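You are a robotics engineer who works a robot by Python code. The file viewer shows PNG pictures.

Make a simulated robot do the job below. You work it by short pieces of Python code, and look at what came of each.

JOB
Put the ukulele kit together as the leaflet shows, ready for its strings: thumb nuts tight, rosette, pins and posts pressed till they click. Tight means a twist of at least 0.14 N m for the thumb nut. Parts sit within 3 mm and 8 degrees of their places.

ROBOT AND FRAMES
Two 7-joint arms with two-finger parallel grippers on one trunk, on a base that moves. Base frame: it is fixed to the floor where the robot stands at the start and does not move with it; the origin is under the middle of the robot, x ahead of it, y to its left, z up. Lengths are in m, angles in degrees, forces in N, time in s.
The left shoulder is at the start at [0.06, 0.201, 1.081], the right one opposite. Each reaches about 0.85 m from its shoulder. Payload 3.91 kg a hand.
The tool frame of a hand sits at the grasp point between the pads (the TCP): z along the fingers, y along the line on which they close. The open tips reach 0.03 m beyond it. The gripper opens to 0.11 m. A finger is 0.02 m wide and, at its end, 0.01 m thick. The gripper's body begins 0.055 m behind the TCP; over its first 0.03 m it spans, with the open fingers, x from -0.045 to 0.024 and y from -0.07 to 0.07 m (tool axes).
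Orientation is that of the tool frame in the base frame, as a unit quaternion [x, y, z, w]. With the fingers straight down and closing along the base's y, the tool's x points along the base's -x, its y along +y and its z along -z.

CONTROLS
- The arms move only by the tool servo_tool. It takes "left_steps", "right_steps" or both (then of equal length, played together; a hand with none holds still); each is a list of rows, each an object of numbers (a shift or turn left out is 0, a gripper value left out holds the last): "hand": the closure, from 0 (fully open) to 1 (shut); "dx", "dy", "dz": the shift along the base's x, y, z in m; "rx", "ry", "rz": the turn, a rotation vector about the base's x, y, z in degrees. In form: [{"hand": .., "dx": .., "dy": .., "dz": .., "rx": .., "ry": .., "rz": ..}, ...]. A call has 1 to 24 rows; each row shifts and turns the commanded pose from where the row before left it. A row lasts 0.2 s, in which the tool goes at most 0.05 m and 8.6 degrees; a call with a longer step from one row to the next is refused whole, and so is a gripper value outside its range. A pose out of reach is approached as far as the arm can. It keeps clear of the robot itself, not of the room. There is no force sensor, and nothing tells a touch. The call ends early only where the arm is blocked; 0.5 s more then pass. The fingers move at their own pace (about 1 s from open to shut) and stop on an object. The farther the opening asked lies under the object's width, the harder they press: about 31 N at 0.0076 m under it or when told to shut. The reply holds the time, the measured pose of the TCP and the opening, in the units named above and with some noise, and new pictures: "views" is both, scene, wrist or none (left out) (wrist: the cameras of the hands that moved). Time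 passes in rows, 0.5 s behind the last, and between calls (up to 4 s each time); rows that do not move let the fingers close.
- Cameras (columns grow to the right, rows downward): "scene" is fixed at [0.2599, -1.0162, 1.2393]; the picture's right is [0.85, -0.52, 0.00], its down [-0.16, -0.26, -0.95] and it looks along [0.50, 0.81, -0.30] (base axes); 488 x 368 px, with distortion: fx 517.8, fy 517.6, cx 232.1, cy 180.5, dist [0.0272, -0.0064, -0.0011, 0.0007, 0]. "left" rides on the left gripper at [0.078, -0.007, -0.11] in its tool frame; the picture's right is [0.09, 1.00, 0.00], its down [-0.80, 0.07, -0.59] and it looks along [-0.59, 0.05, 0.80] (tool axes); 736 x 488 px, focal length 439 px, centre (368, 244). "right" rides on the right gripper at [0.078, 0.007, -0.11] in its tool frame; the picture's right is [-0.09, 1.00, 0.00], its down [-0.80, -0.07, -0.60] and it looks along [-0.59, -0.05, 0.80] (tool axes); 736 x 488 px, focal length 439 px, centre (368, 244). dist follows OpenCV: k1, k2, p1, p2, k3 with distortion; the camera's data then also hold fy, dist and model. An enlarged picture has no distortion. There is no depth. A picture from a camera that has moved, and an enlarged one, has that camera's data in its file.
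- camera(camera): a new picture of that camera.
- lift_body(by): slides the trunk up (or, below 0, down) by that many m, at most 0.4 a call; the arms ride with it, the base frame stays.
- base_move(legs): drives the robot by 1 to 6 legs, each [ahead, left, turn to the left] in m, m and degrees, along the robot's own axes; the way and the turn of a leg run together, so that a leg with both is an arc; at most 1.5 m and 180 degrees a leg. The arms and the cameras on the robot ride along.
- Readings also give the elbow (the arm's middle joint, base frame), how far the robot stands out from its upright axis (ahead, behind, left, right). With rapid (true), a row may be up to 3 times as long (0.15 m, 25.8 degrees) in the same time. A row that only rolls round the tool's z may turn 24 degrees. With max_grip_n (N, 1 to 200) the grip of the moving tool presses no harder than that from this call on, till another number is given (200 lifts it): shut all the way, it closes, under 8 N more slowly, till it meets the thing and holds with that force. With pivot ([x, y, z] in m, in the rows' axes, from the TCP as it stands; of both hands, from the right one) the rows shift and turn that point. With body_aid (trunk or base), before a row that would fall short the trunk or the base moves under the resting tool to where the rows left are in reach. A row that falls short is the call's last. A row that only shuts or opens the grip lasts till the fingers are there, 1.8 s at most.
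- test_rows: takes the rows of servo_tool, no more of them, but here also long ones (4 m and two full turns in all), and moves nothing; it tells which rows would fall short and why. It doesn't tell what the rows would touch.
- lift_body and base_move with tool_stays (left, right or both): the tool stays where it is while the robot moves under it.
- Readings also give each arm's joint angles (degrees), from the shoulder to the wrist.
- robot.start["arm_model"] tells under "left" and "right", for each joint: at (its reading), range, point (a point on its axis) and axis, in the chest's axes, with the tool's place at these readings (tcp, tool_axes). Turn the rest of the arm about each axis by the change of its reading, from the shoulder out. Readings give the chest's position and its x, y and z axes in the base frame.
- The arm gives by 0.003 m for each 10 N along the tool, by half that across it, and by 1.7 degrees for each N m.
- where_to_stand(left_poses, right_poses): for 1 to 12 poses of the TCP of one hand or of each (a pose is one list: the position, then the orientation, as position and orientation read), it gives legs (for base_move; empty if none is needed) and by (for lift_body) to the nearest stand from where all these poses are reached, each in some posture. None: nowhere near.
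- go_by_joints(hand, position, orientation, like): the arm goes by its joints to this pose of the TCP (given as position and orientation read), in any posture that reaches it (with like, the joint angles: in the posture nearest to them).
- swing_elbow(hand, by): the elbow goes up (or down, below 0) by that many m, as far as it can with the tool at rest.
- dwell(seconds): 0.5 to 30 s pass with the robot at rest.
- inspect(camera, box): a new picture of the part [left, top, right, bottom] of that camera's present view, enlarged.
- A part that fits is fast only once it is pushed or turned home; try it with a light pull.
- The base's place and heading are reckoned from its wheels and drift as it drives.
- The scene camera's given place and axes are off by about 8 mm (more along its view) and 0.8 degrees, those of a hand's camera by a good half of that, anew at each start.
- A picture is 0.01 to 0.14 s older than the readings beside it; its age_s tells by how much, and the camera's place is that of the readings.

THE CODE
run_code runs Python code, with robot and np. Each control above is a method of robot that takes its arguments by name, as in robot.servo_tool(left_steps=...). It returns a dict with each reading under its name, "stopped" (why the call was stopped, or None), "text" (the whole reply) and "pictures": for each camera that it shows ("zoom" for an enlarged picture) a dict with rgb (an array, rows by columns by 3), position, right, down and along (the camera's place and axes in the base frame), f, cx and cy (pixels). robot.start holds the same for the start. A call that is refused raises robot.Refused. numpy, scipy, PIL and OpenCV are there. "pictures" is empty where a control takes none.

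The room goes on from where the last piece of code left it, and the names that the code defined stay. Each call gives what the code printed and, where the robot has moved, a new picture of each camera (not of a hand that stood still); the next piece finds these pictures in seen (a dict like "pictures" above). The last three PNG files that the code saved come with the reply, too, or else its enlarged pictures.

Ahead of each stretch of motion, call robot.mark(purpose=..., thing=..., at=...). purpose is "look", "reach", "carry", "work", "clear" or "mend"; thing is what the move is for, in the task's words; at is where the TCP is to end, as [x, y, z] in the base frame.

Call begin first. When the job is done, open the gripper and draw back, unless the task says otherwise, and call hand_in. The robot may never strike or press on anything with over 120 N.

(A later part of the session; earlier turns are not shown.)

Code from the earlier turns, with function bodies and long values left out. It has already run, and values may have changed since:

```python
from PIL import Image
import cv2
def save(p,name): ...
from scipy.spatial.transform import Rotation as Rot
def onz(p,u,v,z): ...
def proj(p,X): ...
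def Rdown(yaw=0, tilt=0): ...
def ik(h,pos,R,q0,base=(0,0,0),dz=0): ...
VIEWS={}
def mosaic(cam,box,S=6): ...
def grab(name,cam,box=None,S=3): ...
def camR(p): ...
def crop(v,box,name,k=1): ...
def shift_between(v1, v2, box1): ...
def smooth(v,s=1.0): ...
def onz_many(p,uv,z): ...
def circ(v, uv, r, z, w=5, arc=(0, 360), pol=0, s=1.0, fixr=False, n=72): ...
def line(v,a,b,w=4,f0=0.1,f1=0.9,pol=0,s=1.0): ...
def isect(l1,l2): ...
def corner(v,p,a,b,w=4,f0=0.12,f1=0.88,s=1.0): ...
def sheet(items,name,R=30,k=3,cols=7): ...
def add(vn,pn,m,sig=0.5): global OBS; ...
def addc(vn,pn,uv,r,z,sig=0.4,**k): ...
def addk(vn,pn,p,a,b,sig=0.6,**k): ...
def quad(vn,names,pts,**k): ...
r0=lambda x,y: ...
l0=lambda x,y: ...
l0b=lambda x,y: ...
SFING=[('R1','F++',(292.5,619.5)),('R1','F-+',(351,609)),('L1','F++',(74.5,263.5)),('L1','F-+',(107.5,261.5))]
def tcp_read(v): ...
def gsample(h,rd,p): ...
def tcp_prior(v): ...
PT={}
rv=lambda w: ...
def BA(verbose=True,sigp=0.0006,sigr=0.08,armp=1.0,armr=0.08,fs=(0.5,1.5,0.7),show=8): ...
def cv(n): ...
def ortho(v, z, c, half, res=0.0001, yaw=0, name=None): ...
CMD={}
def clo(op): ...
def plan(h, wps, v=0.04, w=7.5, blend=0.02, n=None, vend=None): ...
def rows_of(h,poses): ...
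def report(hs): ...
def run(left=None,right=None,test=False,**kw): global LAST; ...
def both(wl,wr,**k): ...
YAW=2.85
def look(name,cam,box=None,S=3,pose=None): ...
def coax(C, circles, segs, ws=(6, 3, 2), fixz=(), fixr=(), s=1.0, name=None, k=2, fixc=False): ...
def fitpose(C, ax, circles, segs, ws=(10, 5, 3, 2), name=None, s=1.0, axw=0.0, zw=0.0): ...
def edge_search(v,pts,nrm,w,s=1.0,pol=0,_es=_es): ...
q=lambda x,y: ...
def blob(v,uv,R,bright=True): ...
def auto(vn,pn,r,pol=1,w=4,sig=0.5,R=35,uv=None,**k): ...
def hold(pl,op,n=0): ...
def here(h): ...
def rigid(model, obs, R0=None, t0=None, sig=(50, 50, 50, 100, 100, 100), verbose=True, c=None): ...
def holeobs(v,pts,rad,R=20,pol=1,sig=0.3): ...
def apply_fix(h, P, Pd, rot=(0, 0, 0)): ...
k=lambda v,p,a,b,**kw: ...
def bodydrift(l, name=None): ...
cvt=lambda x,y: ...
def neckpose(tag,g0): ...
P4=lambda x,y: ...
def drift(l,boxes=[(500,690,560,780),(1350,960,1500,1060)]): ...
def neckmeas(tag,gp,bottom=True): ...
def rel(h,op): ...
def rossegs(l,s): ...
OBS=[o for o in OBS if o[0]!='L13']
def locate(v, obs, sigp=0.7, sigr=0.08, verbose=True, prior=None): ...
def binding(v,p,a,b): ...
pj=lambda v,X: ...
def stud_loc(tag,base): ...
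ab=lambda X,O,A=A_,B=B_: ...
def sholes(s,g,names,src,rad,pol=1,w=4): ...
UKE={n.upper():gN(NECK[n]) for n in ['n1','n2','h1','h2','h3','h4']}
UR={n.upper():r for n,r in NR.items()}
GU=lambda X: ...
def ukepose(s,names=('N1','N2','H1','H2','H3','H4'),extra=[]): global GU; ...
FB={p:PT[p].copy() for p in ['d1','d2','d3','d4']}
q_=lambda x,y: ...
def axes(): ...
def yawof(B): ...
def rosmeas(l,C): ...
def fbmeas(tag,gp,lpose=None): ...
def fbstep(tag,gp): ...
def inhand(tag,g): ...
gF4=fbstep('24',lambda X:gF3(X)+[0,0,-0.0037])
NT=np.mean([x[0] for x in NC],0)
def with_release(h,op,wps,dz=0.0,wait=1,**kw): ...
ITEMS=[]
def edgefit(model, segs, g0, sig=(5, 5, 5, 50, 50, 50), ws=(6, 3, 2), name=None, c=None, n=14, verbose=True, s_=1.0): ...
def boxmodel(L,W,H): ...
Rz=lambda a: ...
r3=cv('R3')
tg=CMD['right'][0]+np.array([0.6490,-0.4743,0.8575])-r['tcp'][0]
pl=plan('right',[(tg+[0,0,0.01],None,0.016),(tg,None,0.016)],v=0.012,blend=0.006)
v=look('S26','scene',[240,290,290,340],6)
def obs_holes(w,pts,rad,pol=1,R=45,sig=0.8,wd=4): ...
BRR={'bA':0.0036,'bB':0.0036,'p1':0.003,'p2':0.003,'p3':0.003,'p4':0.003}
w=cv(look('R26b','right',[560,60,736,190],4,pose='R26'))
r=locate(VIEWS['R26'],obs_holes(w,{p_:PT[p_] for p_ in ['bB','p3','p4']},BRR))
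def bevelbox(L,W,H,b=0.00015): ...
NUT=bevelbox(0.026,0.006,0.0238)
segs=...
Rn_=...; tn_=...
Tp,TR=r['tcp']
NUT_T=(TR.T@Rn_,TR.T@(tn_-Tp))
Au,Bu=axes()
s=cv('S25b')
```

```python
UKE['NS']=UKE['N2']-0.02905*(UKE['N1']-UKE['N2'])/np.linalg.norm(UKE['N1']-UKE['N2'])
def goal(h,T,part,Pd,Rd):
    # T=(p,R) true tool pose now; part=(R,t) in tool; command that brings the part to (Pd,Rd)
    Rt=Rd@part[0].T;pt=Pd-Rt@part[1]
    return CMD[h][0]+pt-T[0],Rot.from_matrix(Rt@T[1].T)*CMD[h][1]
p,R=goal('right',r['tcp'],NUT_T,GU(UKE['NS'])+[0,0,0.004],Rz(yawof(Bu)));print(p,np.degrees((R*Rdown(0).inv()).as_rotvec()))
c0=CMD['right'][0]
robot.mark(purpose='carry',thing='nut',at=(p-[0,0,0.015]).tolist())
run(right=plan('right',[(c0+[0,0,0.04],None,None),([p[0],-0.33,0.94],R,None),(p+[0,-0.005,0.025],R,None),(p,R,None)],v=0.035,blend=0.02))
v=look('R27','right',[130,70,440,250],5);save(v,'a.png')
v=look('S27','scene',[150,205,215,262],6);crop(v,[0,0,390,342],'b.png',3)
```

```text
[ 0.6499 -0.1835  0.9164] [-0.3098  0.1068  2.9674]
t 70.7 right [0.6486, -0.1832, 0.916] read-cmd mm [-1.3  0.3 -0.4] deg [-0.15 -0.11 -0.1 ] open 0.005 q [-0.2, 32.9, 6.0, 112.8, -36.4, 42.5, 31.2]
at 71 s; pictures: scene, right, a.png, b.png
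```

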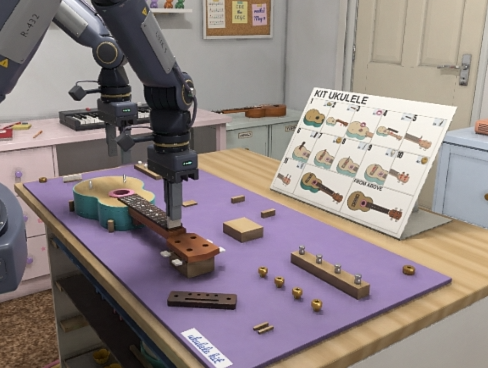

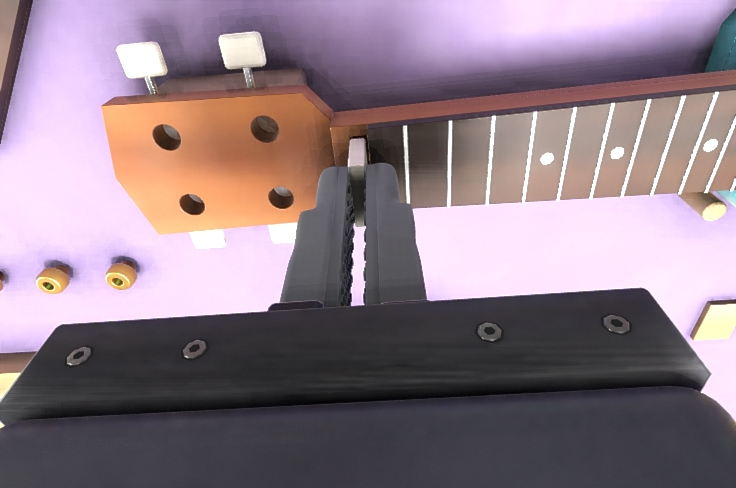

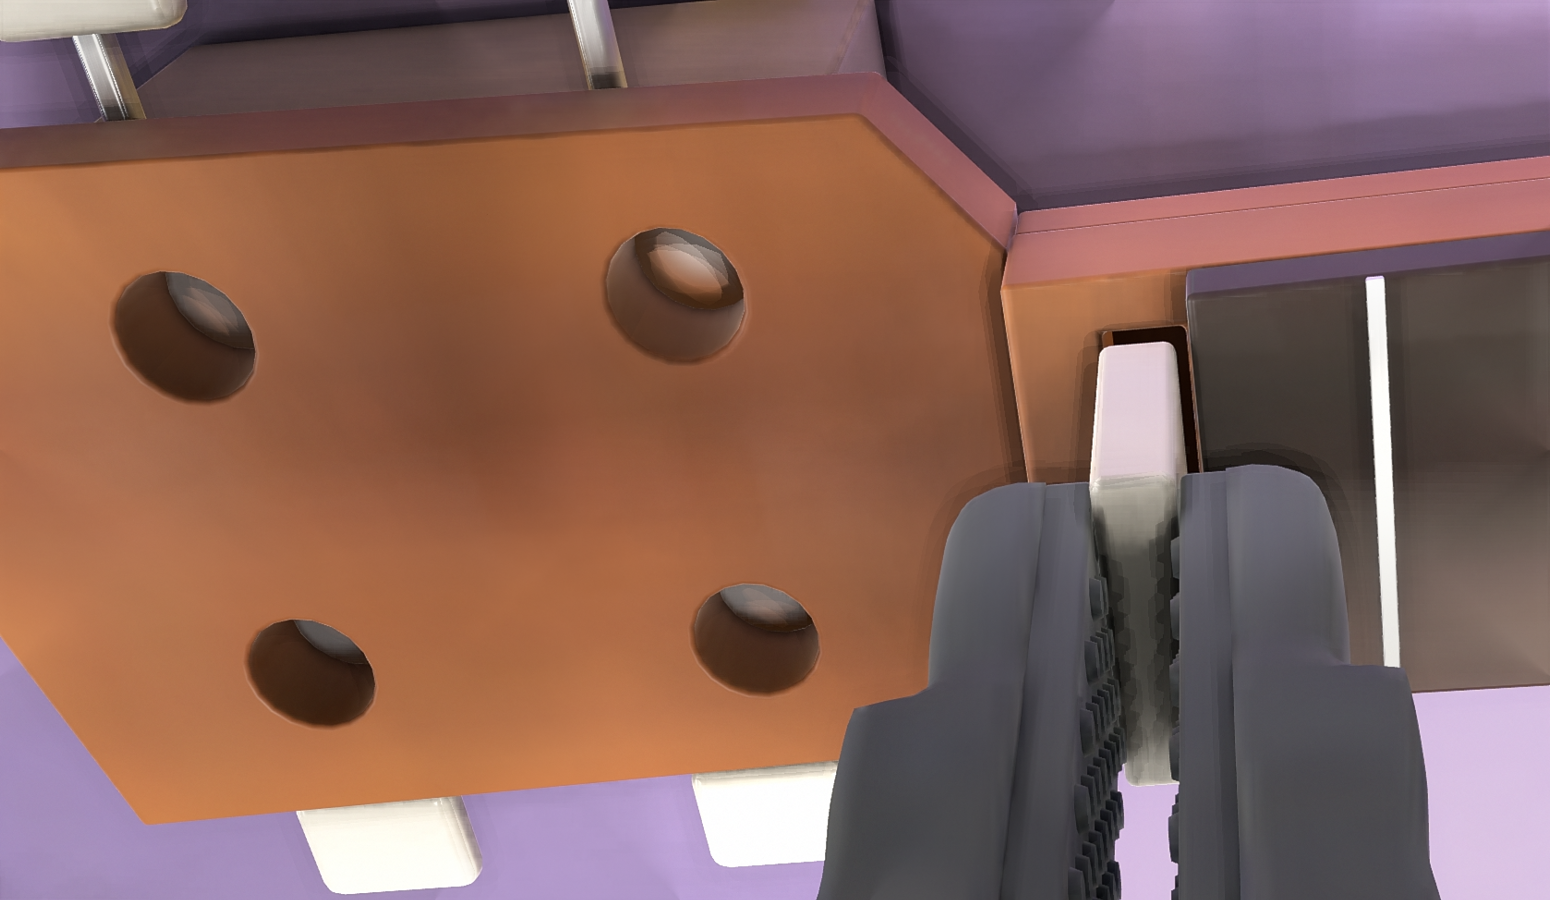

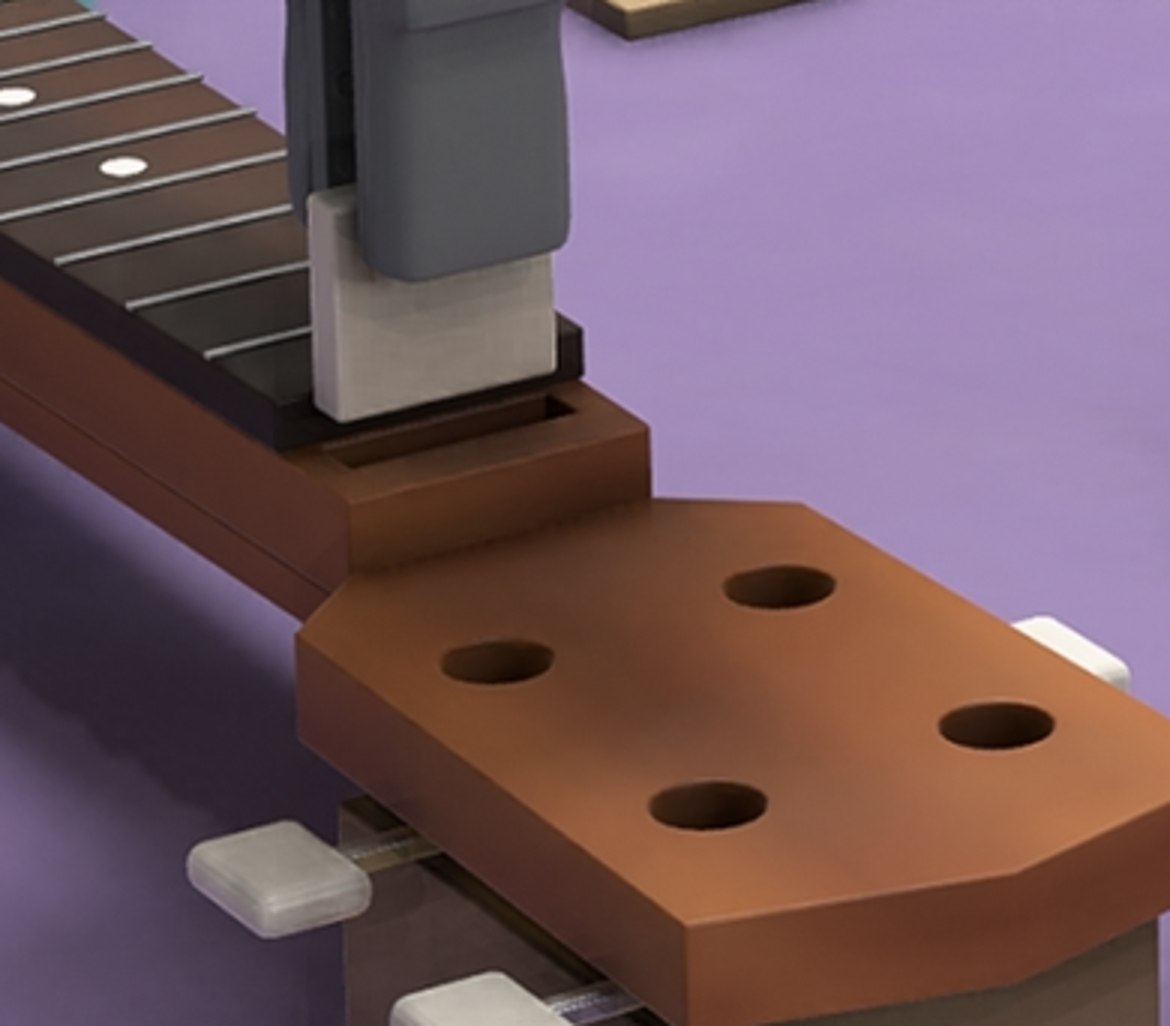

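```python
def obs_circ(w,pts,rad,pol=0,sig=0.8,wd=14,maxrms=1.0):
    out=[]
    for n,X in pts.items():
        uv=proj(w,X)
        if not(15<uv[0]<w['rgb'].shape[1]-15 and 15<uv[1]<w['rgb'].shape[0]-15): continue
        m=circ(w,uv,rad[n],X[2],w=wd,pol=pol,fixr=True);m=circ(w,m['uv'],rad[n],X[2],w=4,pol=pol);ITEMS.append((n,w,dict(m,R=1.5*rad[n]*w['f']/np.linalg.norm(X-w['position']))))
        if m['rms']<maxrms and abs(m['r']-rad[n])<0.0004: out.append((w,X,m['uv'],sig))
        else: print('skip',n,round(m['rms'],2),round(m['r']*2000,2))
    return out
HN=('H1','H2','H3','H4')
def nutmeas(tag):
    s=cv('S'+tag);ukepose(s,HN);Au,Bu=axes();r=cv('R'+tag)
    r=locate(VIEWS['R'+tag],obs_circ(r,{n:GU(UKE[n]) for n in HN},UR,pol=1,sig=1.2));Tp,TR=r['tcp']
    t=Tp+TR@NUT_T[1];R=TR@NUT_T[0];print('by hand',ab(t,GU(UKE['NS']),Au,Bu),np.degrees(Rot.from_matrix(R@Rz(-yawof(Bu))).as_rotvec()).round(2))
    segs=[(r,'nrb','nlb',.25,.75,0,1),(r,'frt','flt',.3,.7,0,1),(r,'nrb','nrt',.2,.9,0,0.7),
      (s,'nlb','nlt',.1,.8,0,2),(s,'frb','frt',.1,.55,0,2),(s,'nrb','frb',.1,.9,0,2),(s,'nlb','nrb',.2,.8,0,1),(s,'nlt','flt',.03,.15,0,1)]
    R,t=edgefit(NUT,segs,(R,t),sig=(1,1,1,4,8,4),ws=(6,4,3),name='a.png');print('fit',ab(t,GU(UKE['NS']),Au,Bu),np.degrees(Rot.from_matrix(R@Rz(-yawof(Bu))).as_rotvec()).round(2))
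    return r,s,t
r,s,t=nutmeas('27');sheet(ITEMS,'b.png',R=40,k=3,cols=4);ITEMS=[]
print([ab(onz(r,*q_,0.8633),GU(UKE['NS']),Au,Bu) for q_ in [(1102,331),(1187,324)]])
```

```text
shift mm [-0.56  0.93 -0.  ] rot deg [-0.   -0.    0.14] sd [0.28 0.09 0.02 0.1  0.1  1.39] [('H1', [-0.1, -0.2]), ('H2', [-0.1, -0.0]), ('H3', [-0.0, 0.1]), ('H4', [0.2, 0.1])]
tcp [ 0.648  -0.1822  0.9164] corr [-0.43  1.13 -0.15  0.23 -0.01 -0.27] tcp-cmd [-1.98  1.27 -0.07] res [[0.5, -0.2], [0.0, 0.0], [-0.0, -0.2], [-0.2, 0.3]]
by hand [-1.93 -0.25  5.27] [-0.46 -0.01 -0.19]
t [ 0.6483 -0.1826  0.8683] rot [-0.47 -0.28  2.93] sd [0.06 0.08 0.09 3.73 5.82 3.83] [0.1, -2.2, -0.1, 1.2, -0.4, -0.3, -0.8, 0.1]
fit [-1.81 -0.3   4.93] [-0.47 -0.3  -0.18]
[array([-13.8 ,  -3.18,  -0.05]), array([-13.8 ,   3.65,  -0.05])]
at 71 s; pictures: a.png, b.png
```

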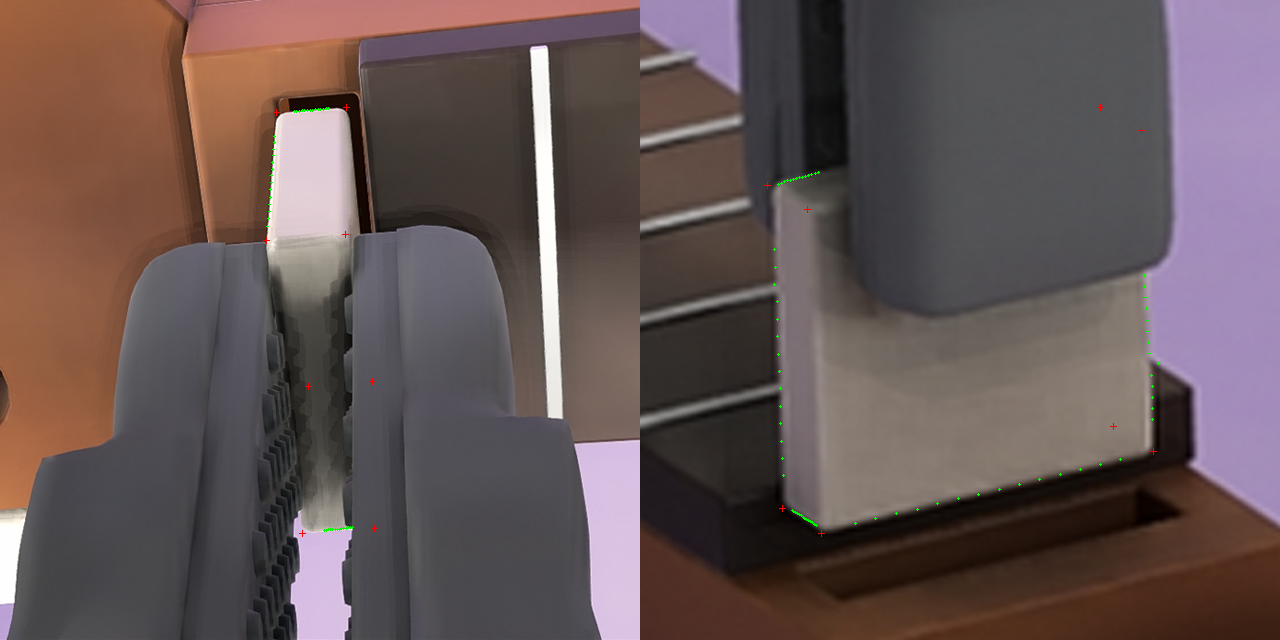

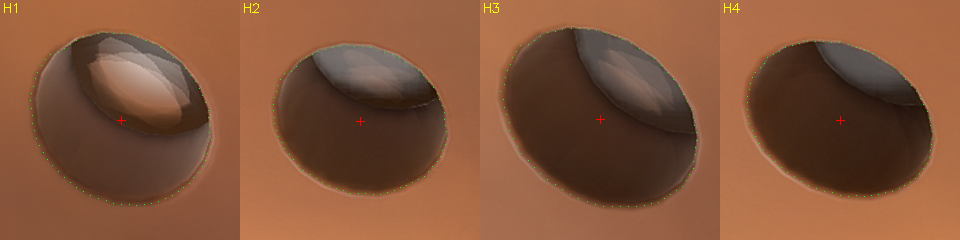

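```python
NSd=GU(UKE['NS'])-0.00035*Au+0.0002*Bu
p,R=goal('right',r['tcp'],NUT_T,NSd+[0,0,0.0013],Rz(yawof(Bu)));c0=CMD['right'][0];print(p-c0)
def small(h,p,R,n=3):
    c0,R0,g=CMD[h];out=[]
    for i in range(1,n+1):
        f=min(1,i/(n-1)) if n>1 else 1;q=c0+(p-c0)*[f,f,i/n];out.append((q,Rot.from_rotvec((R*R0.inv()).as_rotvec()*f)*R0,g))
    return out
run(right=small('right',p,R))
def nutlook(tag):
    v=look('R'+tag,'right',[130,90,420,240],5);crop(v,[900,80,1450,560],'c.png',1.5)
    v=look('S'+tag,'scene',[150,205,215,262],6)
nutlook('28');r,s,t=nutmeas('28');ITEMS=[]
```

```text
[ 0.0016  0.0002 -0.004 ]
t 71.6 right [0.65, -0.1836, 0.9113] read-cmd mm [-1.5 -0.2 -1.2] deg [-0.03 -0.22 -0.33] open 0.005 q [0.2, 33.6, 5.9, 112.6, -36.4, 41.5, 31.0]
shift mm [-0.55  0.92 -0.  ] rot deg [-0.   -0.    0.13] sd [0.28 0.09 0.02 0.1  0.1  1.39] [('H1', [-0.1, -0.2]), ('H2', [-0.0, -0.0]), ('H3', [-0.0, 0.1]), ('H4', [0.1, 0.1])]
tcp [ 0.65   -0.1822  0.9121] corr [ 0.33  0.89  0.88 -0.27 -0.3  -0.08] tcp-cmd [-1.47  1.19 -0.35] res [[0.8, -0.4], [0.0, 0.1], [-0.2, 0.0], [-0.5, 0.6]]
by hand [0.28 0.16 1.03] [ 0.09 -0.14 -0.18]
t [ 0.6506 -0.182   0.864 ] rot [ 0.09 -0.4   2.95] sd [0.06 0.08 0.09 3.74 5.74 3.83] [0.2, -2.1, -0.0, 1.1, -0.2, -0.3, -0.4, 0.1]
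fit [0.43 0.12 0.62] [ 0.1  -0.39 -0.15]
at 72 s; pictures: scene, right, c.png, a.png
```

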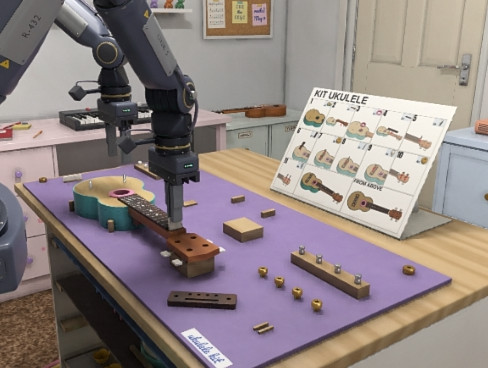

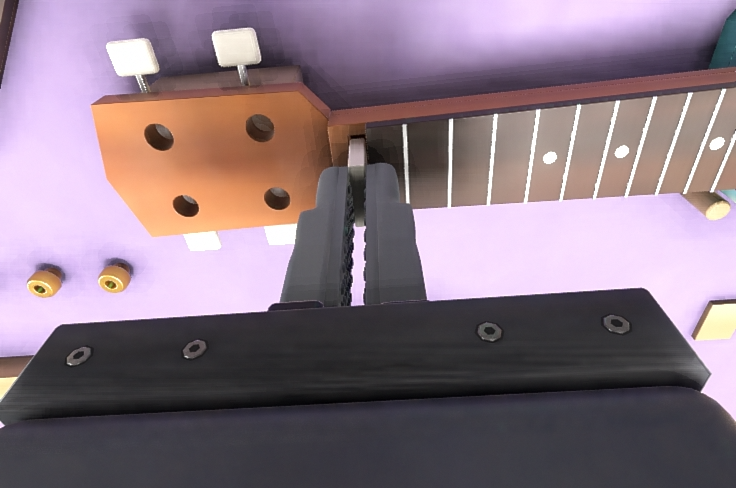

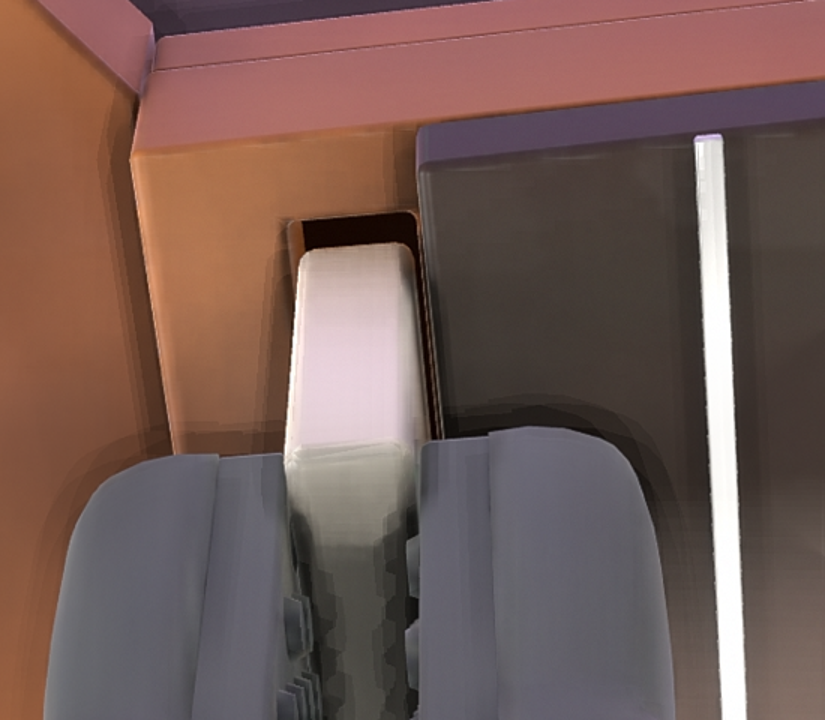

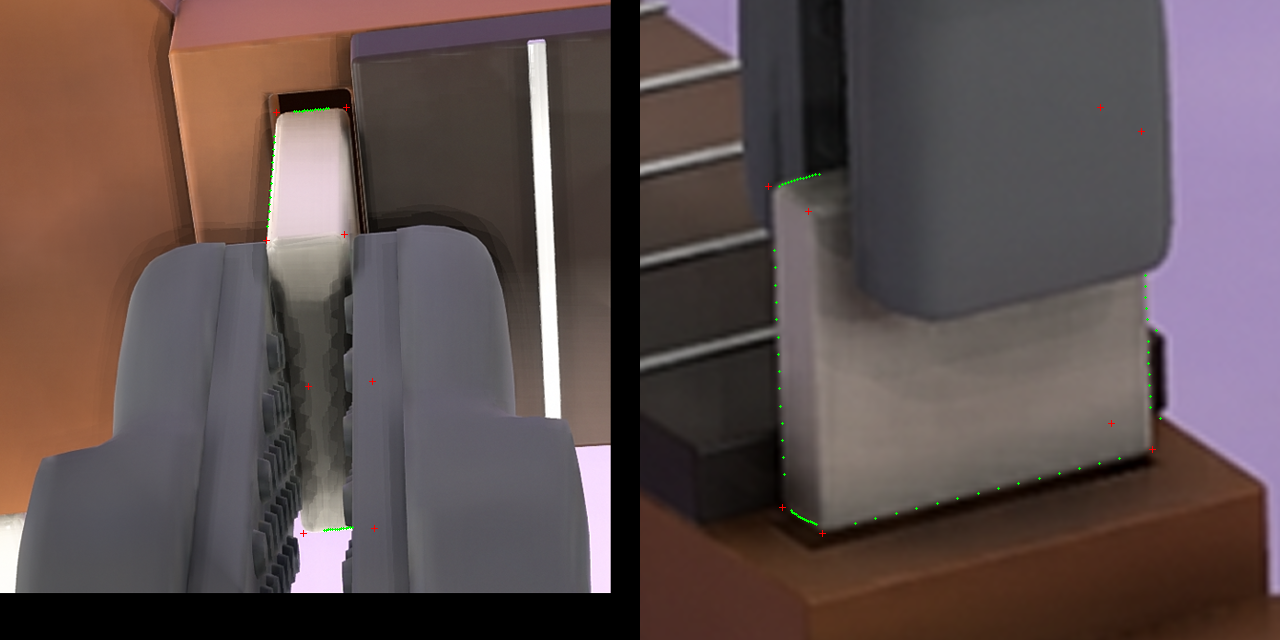

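```python
c0=CMD['right'][0];R=CMD['right'][1];d=-0.00045*Au
run(right=[(c0+d,R,1.0),(c0+d+[0,0,-0.001],R,1.0),(c0+d+[0,0,-0.003],R,1.0)])
nutlook('29');r,s,t=nutmeas('29');ITEMS=[]
```

```text
t 72.5 right [0.6504, -0.1824, 0.9096] read-cmd mm [-0.6  1.   0.1] deg [-0.03 -0.22 -0.33] open 0.005 q [0.1, 34.1, 5.7, 112.6, -36.7, 41.1, 31.2]
shift mm [-0.47  0.89 -0.  ] rot deg [-0.   -0.    0.25] sd [0.28 0.09 0.02 0.1  0.1  1.4 ] [('H1', [-0.1, -0.2]), ('H2', [-0.0, -0.1]), ('H3', [-0.0, 0.1]), ('H4', [0.1, 0.1])]
tcp [ 0.6501 -0.1819  0.9092] corr [ 0.18  0.79 -0.42  0.16 -0.1   0.18] tcp-cmd [-0.93  1.48 -0.26] res [[0.1, -0.2], [-0.2, -0.3], [0.3, 0.2], [-0.1, 0.3]]
by hand [ 0.04  0.45 -1.88] [ 0.08 -0.16 -0.31]
t [ 0.6507 -0.1818  0.8603] rot [0.07 0.17 2.89] sd [0.08 0.09 0.13 3.79 5.6  3.86] [-0.2, -0.1, -0.1, 0.5, -0.4, 2.4, -1.4, -0.9]
fit [ 0.27  0.36 -3.  ] [ 0.06  0.18 -0.32]
at 73 s; pictures: scene, right, c.png, a.png
```

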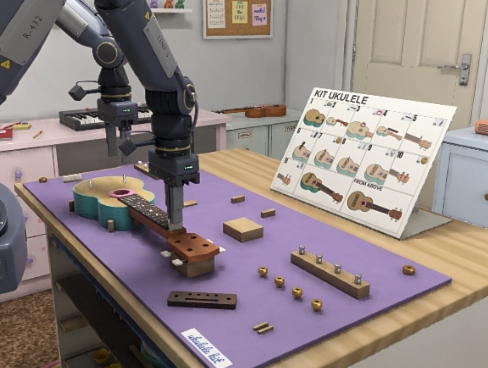

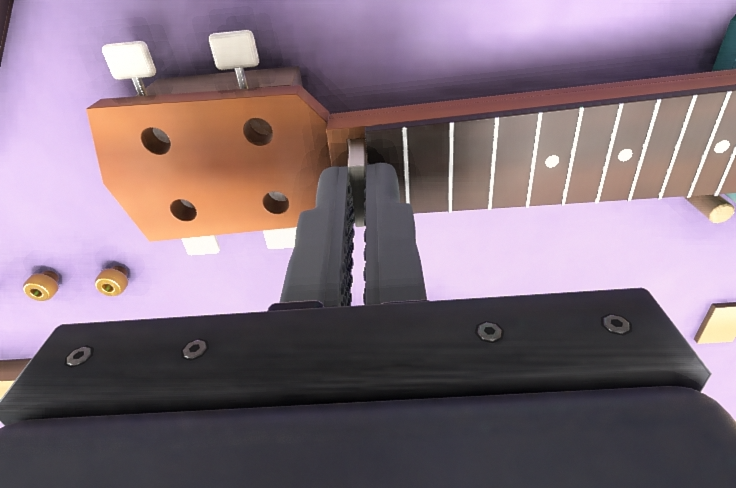

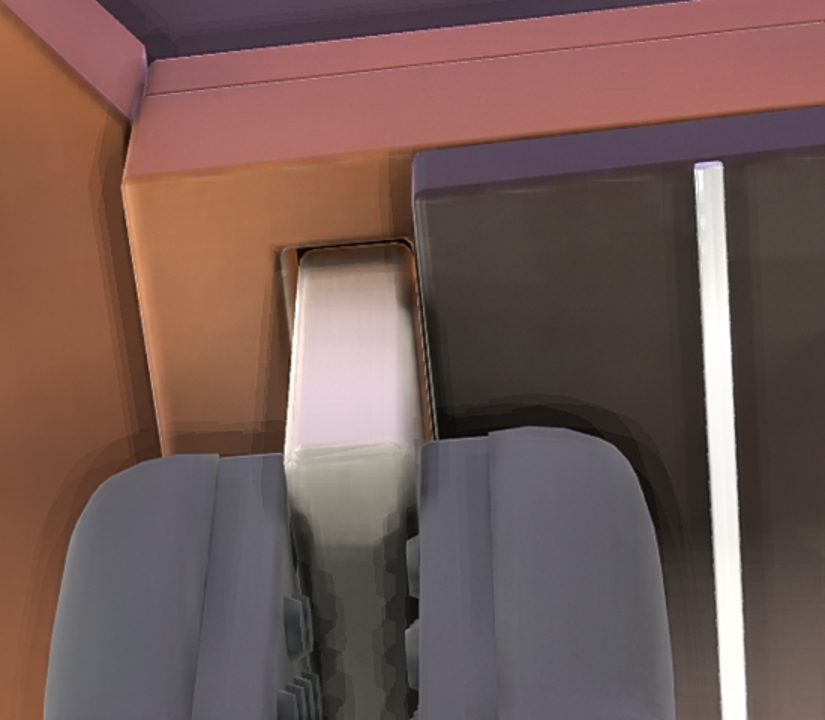

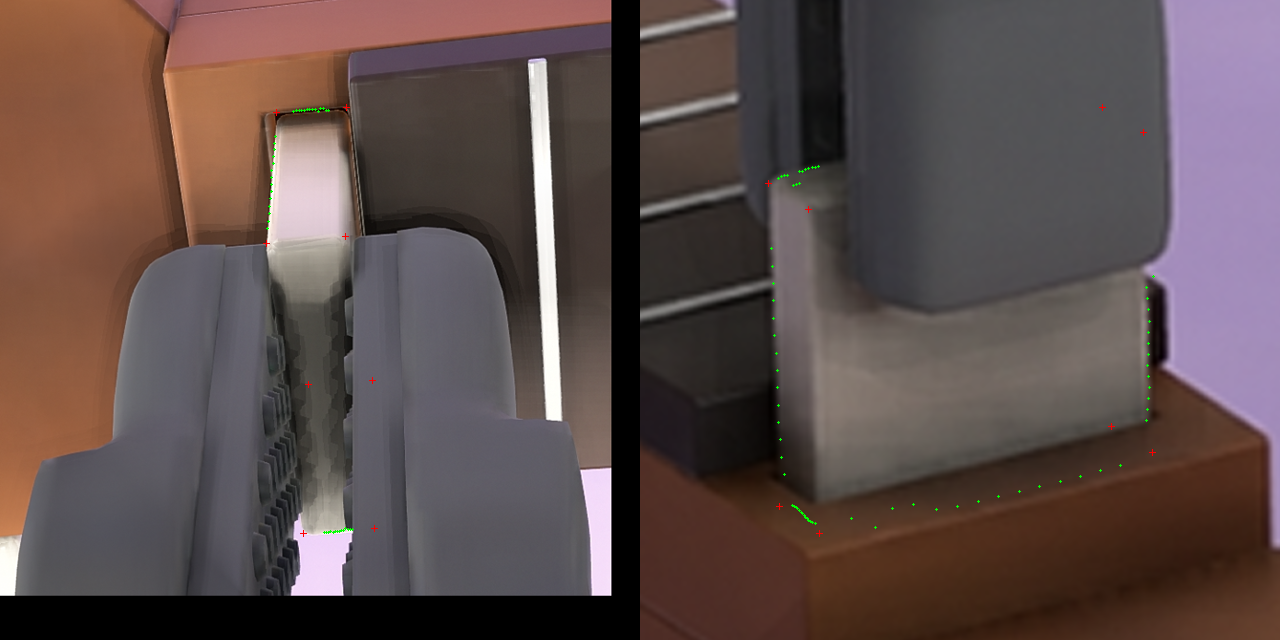

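```python
c0=CMD['right'][0]
run(right=plan('right',[(c0-0.0002*Bu+[0,0,-0.0105],None,None)],v=0.004))
look('R30','right',[130,90,420,240],4);s=cv(look('S30','scene',[150,205,215,262],6));r=cv('R30')
r=locate(VIEWS['R30'],obs_circ(r,{n:GU(UKE[n]) for n in HN},UR,pol=1,sig=1.2));Tp,TR=r['tcp'];print(ab(Tp+TR@NUT_T[1],GU(UKE['NS']),Au,Bu));ITEMS=[]
crop(s,[60,20,260,220],'a.png',4)
```

```text
t 73.7 right [0.6499, -0.183, 0.9001] read-cmd mm [-1.2  0.6  1.1] deg [-0.26 -0.11 -0.1 ] open 0.0049 q [0.0, 35.4, 5.0, 112.7, -37.5, 39.7, 31.8]
tcp [ 0.6502 -0.1818  0.9004] corr [ 0.08  0.73  0.33  0.02 -0.22 -0.5 ] tcp-cmd [-0.89  1.76  1.45] res [[0.8, -0.1], [-0.2, 0.3], [0.1, -0.3], [-0.6, 0.3]]
[  0.04   0.45 -10.67]
at 74 s; pictures: scene, right, a.png
```

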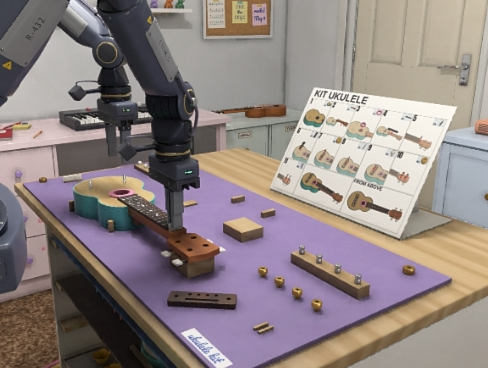

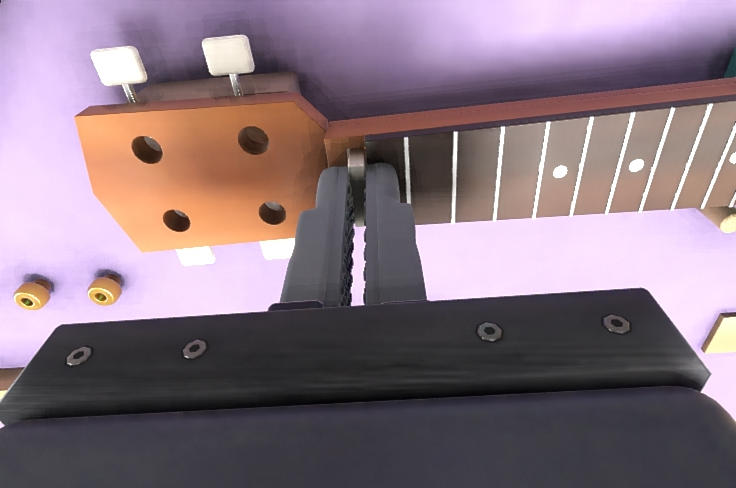

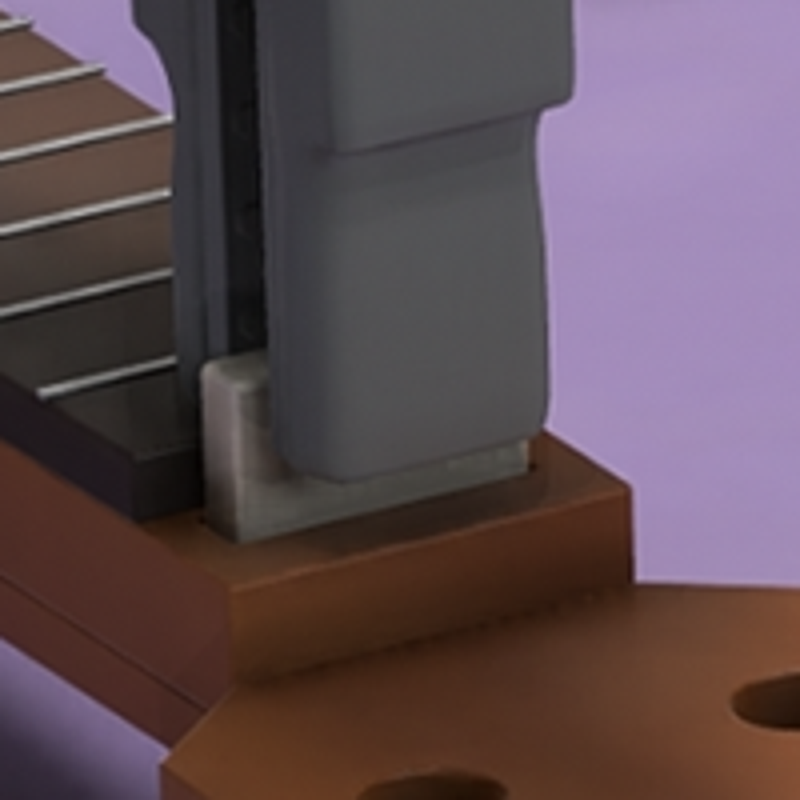

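```python
BC=(PT['bA']+PT['bB'])/2;dB=PT['bB']-PT['bA'];byaw=np.degrees(np.arctan2(dB[1],dB[0]));print(BC,byaw,np.linalg.norm(dB))
c0=CMD['right'][0]
hov=BC+[0,0,0.031+0.02]
pl0,pl=with_release('right',0.013,[(c0+[0,0,0.022],None,None),([0.62,-0.30,0.925],Rdown(byaw+8),0.05),(hov+[0,0,0.015],Rdown(byaw),None),(hov,None,None)],dz=0.0015,blend=0.02,v=0.035)
robot.mark(purpose='clear',thing='nut',at=(c0+[0,0,0.022]).tolist())
run(right=pl0)
robot.mark(purpose='reach',thing='bridge',at=(BC+[0,0,0.022]).tolist())
run(right=pl)
v=look('R31','right',[250,0,480,300],4);save(v,'a.png')
v=look('S31','scene',[150,205,215,262],6);crop(v,[60,20,260,220],'b.png',4)
```

```text
[ 0.6091 -0.3628  0.8191] -37.35347254402975 0.08389212453515858
t 74.7 right [0.6501, -0.1825, 0.9002] read-cmd mm [-1.   1.1 -0.3] deg [-0.15 -0.11 -0.1 ] open 0.0127 q [0.0, 35.4, 5.1, 112.7, -37.3, 39.8, 31.7]
t 77.2 right [0.6074, -0.3638, 0.8686] read-cmd mm [-1.7 -1.  -1.5] deg [ 0.22 -0.07  0.05] open 0.05 q [20.0, 29.7, -7.5, 113.8, -28.3, 30.7, 34.6]
at 77 s; pictures: scene, right, a.png, b.png
```

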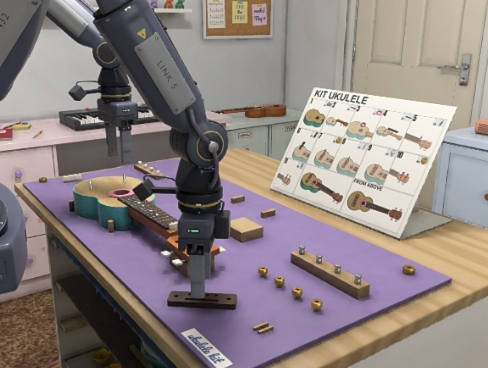

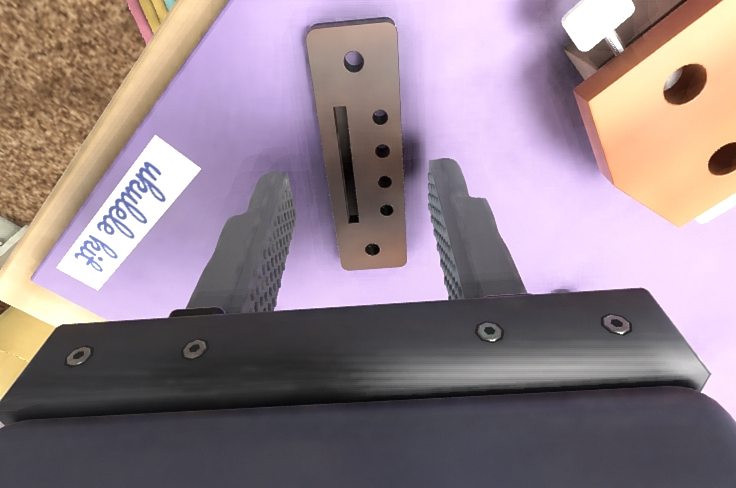

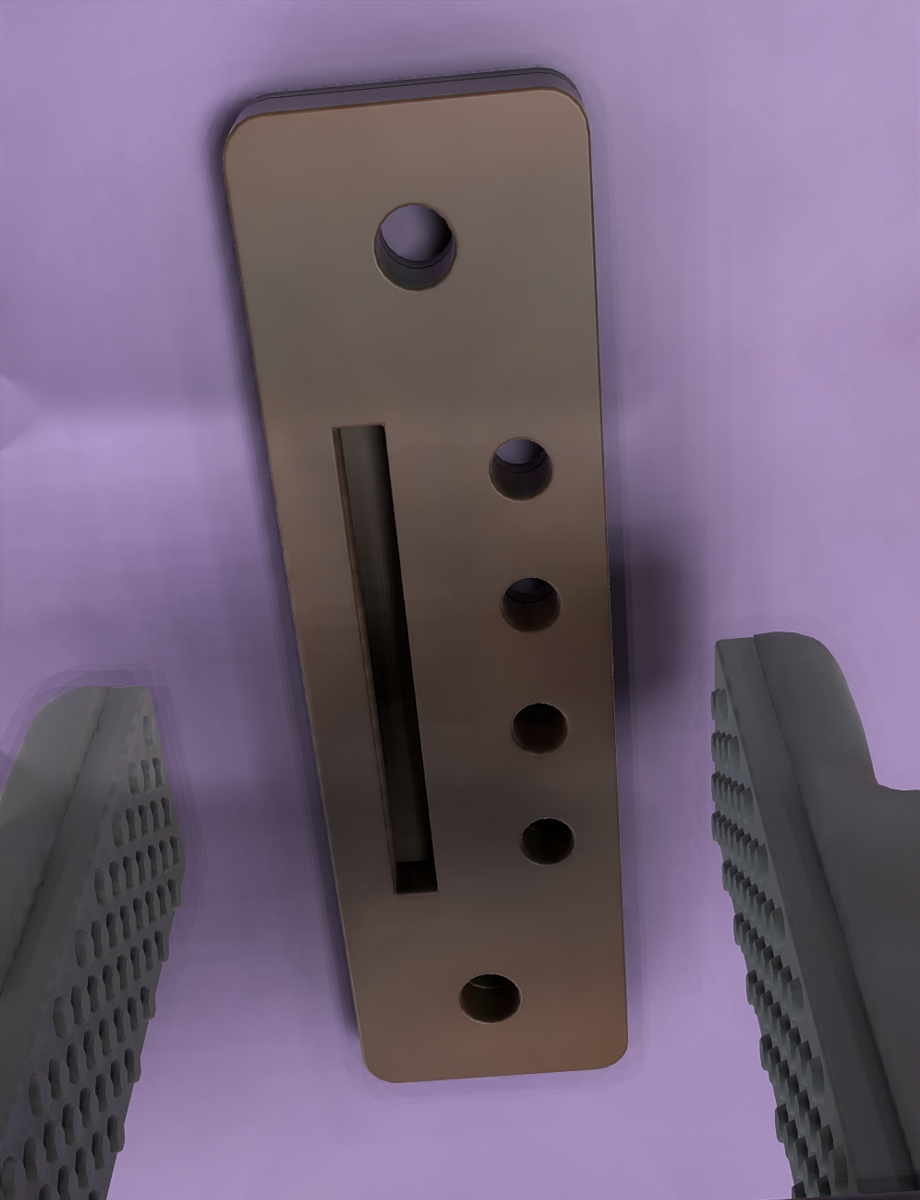

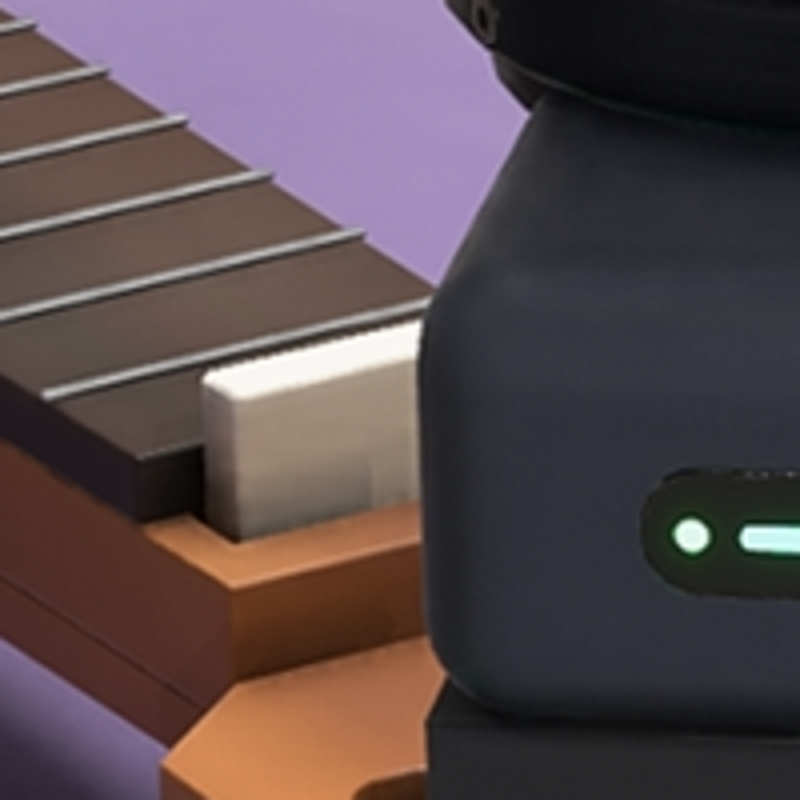

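```python
for p_,uv in zip(['bA','p1','p2','p3','p4','bB'],[(415,246),(521,468),(531,603),(540,727),(548,840),(490,998)]): auto('R31',p_,BRR[p_],uv=uv,pol=0,w=4,sig=0.8)
v=look('R31b','right',[40,120,215,305],4,pose='R31');w=cv(v)
P_={n:proj(w,PT[n]) for n in ['la','lb','lc','ld']}
quad('R31b',['la','lb','lc','ld'],[P_[n] for n in ['la','lb','lc','ld']],w=14,sig=1.0)
addk('R31','F+-',(148,686),(187,860),(110,686),f0=0.25);
sheet(ITEMS,'a.png',R=55,k=2,cols=6);ITEMS=[]
OBS=[o for o in OBS if o[:2]!=('R31','F+-')]
sd=BA(sigp=0.0008,show=3)
r=cv('R31');print(r['tcp'][0],CMD['right'][0])
BC=(PT['bA']+PT['bB'])/2;dB=PT['bB']-PT['bA'];dB[2]=0;Ab=dB/np.linalg.norm(dB);Bb=np.array([-Ab[1],Ab[0],0]);byaw=np.degrees(np.arctan2(dB[1],dB[0]));print(BC,byaw)
for n in BRR: print(n,ab(PT[n],BC,Ab,Bb))
for nm,a_,b_ in [('L',(333,428),(394,893)),('R',(385,424),(438,891)),('N',(333,427),(385,424)),('F',(394,893),(438,891)),('eL',(225,170),(362,1050)),('eR',(590,140),(627,1040)),('eN',(260,113),(540,90)),('eF',(395,1082),(610,1069))]:
    e=line(r,a_,b_,w=3);print(nm,[ab(onz(r,*q_,BC[2]),BC,Ab,Bb) for q_ in e[:2]])
print([ab(onz(r,418,860,BC[2]-z_),BC,Ab,Bb) for z_ in (0.006,0.007,0.008)])
```

```text
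d mm [ 0.34 -0.61  0.  ] R31 bA d=7.22 rms 0.37 [ 0.5761 -0.338   0.8191]
   d mm [ 0.18 -0.56  0.  ] R31 p1 d=6.01 rms 0.38 [ 0.5974 -0.3443  0.8191]
   d mm [ 0.2  -0.52  0.  ] R31 p2 d=5.90 rms 0.31 [ 0.6085 -0.3527  0.8191]
   d mm [ 0.16 -0.46  0.  ] R31 p3 d=5.85 rms 0.31 [ 0.6196 -0.3612  0.8191]
   d mm [ 0.15 -0.42  0.  ] R31 p4 d=5.85 rms 0.16 [ 0.6307 -0.3696  0.8191]
   d mm [ 0.11 -0.32  0.  ] R31 bB d=7.03 rms 0.16 [ 0.6425 -0.3886  0.8191]
chi2 50.0 217 it 3
scene [ 4.74  8.4  -2.15  5.91 -5.56 -6.87] [1.3 1.5 1.4 0.8 1.1 1. ]
left [ -3.09   2.79  -3.31   1.1  -10.93   1.03] [0.4 0.4 0.8 2.2 2.2 1.5]
right [ 2.36  2.71 -5.56 -2.8   3.45 -3.34] [0.3 0.3 0.8 1.3 1.4 1.2]
odo/finger [-1.71  0.7   1.53 -0.35  0.58  0.26] [0.9 1.1 1.3 0.1 0.1 0.7]
armL [ 0.27 -0.15 -0.18 -0.08 -0.31 -0.22] [0.8 0.8 0.8 1.3 1.4 1.2]
armR [-0.34  0.02  0.21 -0.19 -0.26 -0.  ] [0.8 0.8 0.8 1.1 1.1 1.1]
R12 [ 0.68 -0.26 -0.33 -0.15 -0.12  0.03]
R25 [0.73 0.02 0.33 0.23 0.08 0.33]
R31 [-0.31  0.41  0.44 -0.    0.05 -0.47]
[('m1', 'bd2', [-0.2, -2.1]), ('m1', 'bc1', [-0.3, -1.9]), ('m1', 'bd1', [-1.1, -1.2]), ('R12', 'F++', [2.7, -0.4])]
[ 0.6067 -0.3633  0.8693] [ 0.6091 -0.3628  0.8701]
[ 0.6092 -0.3631  0.8189] -37.337856908967815
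bA [-41.96   0.    -0.  ]
bB [41.96  0.    0.  ]
p1 [-21.     7.97   0.  ]
p2 [-7.01  7.99  0.  ]
p3 [ 6.99  8.   -0.  ]
p4 [20.98  8.   -0.  ]
L [array([-26.56,  -9.59,   0.  ]), array([26.29, -9.66,  0.  ])]
R [array([-26.51,  -4.59,   0.  ]), array([26.45, -4.63,  0.  ])]
N [array([-26.74,  -9.38,   0.  ]), array([-26.54,  -4.47,   0.  ])]
F [array([26.4 , -9.51,  0.  ]), array([26.41, -4.56,  0.  ])]
eL [array([-49.8 , -15.71,   0.  ]), array([ 48.38, -16.15,   0.  ])]
eR [array([-49.48,  15.96,   0.  ]), array([49.64, 15.97,  0.  ])]
eN [array([-53.77, -12.06,   0.  ]), array([-53.79,  11.87,   0.  ])]
eF [array([ 53.78, -12.44,   0.  ]), array([53.77, 13.67,  0.  ])]
[array([25.95, -6.88, -6.  ]), array([26.58, -6.96, -7.  ]), array([27.21, -7.05, -8.  ])]
at 77 s; pictures: a.png
```

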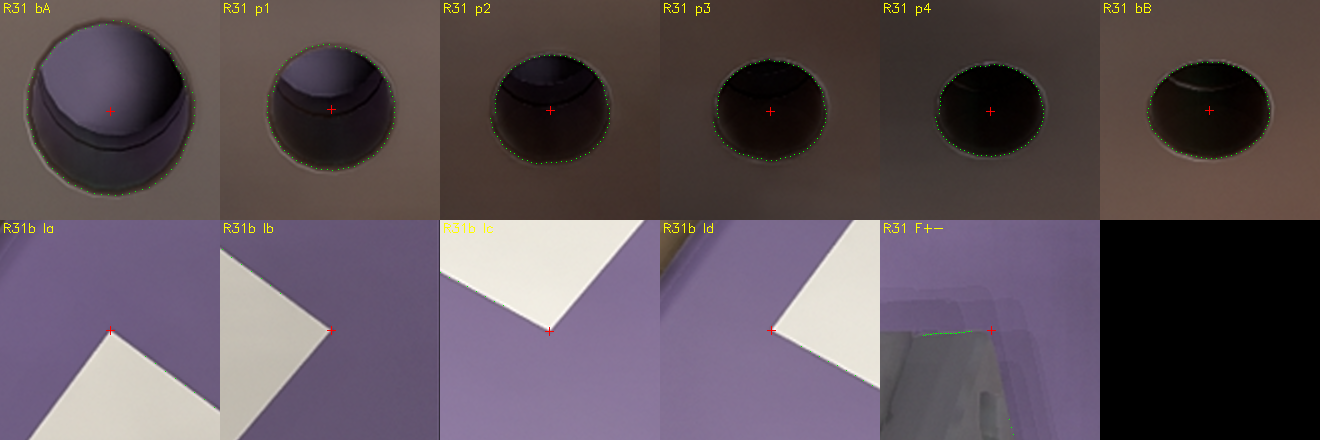

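```python
tg=CMD['right'][0]+np.array([BC[0],BC[1],0.8418])-r['tcp'][0]
Rg=Rot.from_matrix(Rdown(byaw).as_matrix()@r['tcp'][1].T)*CMD['right'][1]
robot.mark(purpose='reach',thing='bridge',at=tg.tolist())
run(right=hold(plan('right',[(tg+[0,0,0.012],Rg,0.044),(tg,Rg,0.044)],v=0.013,blend=0.006),0.0,1))
v=look('R32','right',[280,30,440,320],4);save(v,'a.png')
print(PT['tL'])
TL=PT['tL'].copy();hov=TL+[0,0,0.031+0.02]
pl=plan('left',[(hov+[0.005,-0.03,0.05],Rdown(105),0.04),(hov,Rdown(115),0.04)],blend=0.03)
run(left=pl,test=True)
robot.mark(purpose='reach',thing='thumb nut',at=(TL+[0,0,0.022]).tolist())
run(left=pl)
v=look('L32','left',[250,0,560,290],4);save(v,'b.png')
```

```text
t 79.4 right [0.6099, -0.3636, 0.8412] read-cmd mm [-1.6 -1.  -1.4] deg [-0.05 -0.26  0.03] open 0.0308 q [19.6, 34.4, -9.3, 113.0, -29.7, 26.4, 36.3]
[0.5437 0.4386 0.8195]
17 every row is in reach
t 83.3 left [0.5422, 0.4385, 0.87] read-cmd mm [-1.5 -0.1 -0.5] deg [ 0.19 -0.12  0.  ] open 0.0403 q [13.2, 27.7, -35.5, 116.1, 2.7, 26.4, 69.4]
at 83 s; pictures: scene, right, left, a.png, b.png
```

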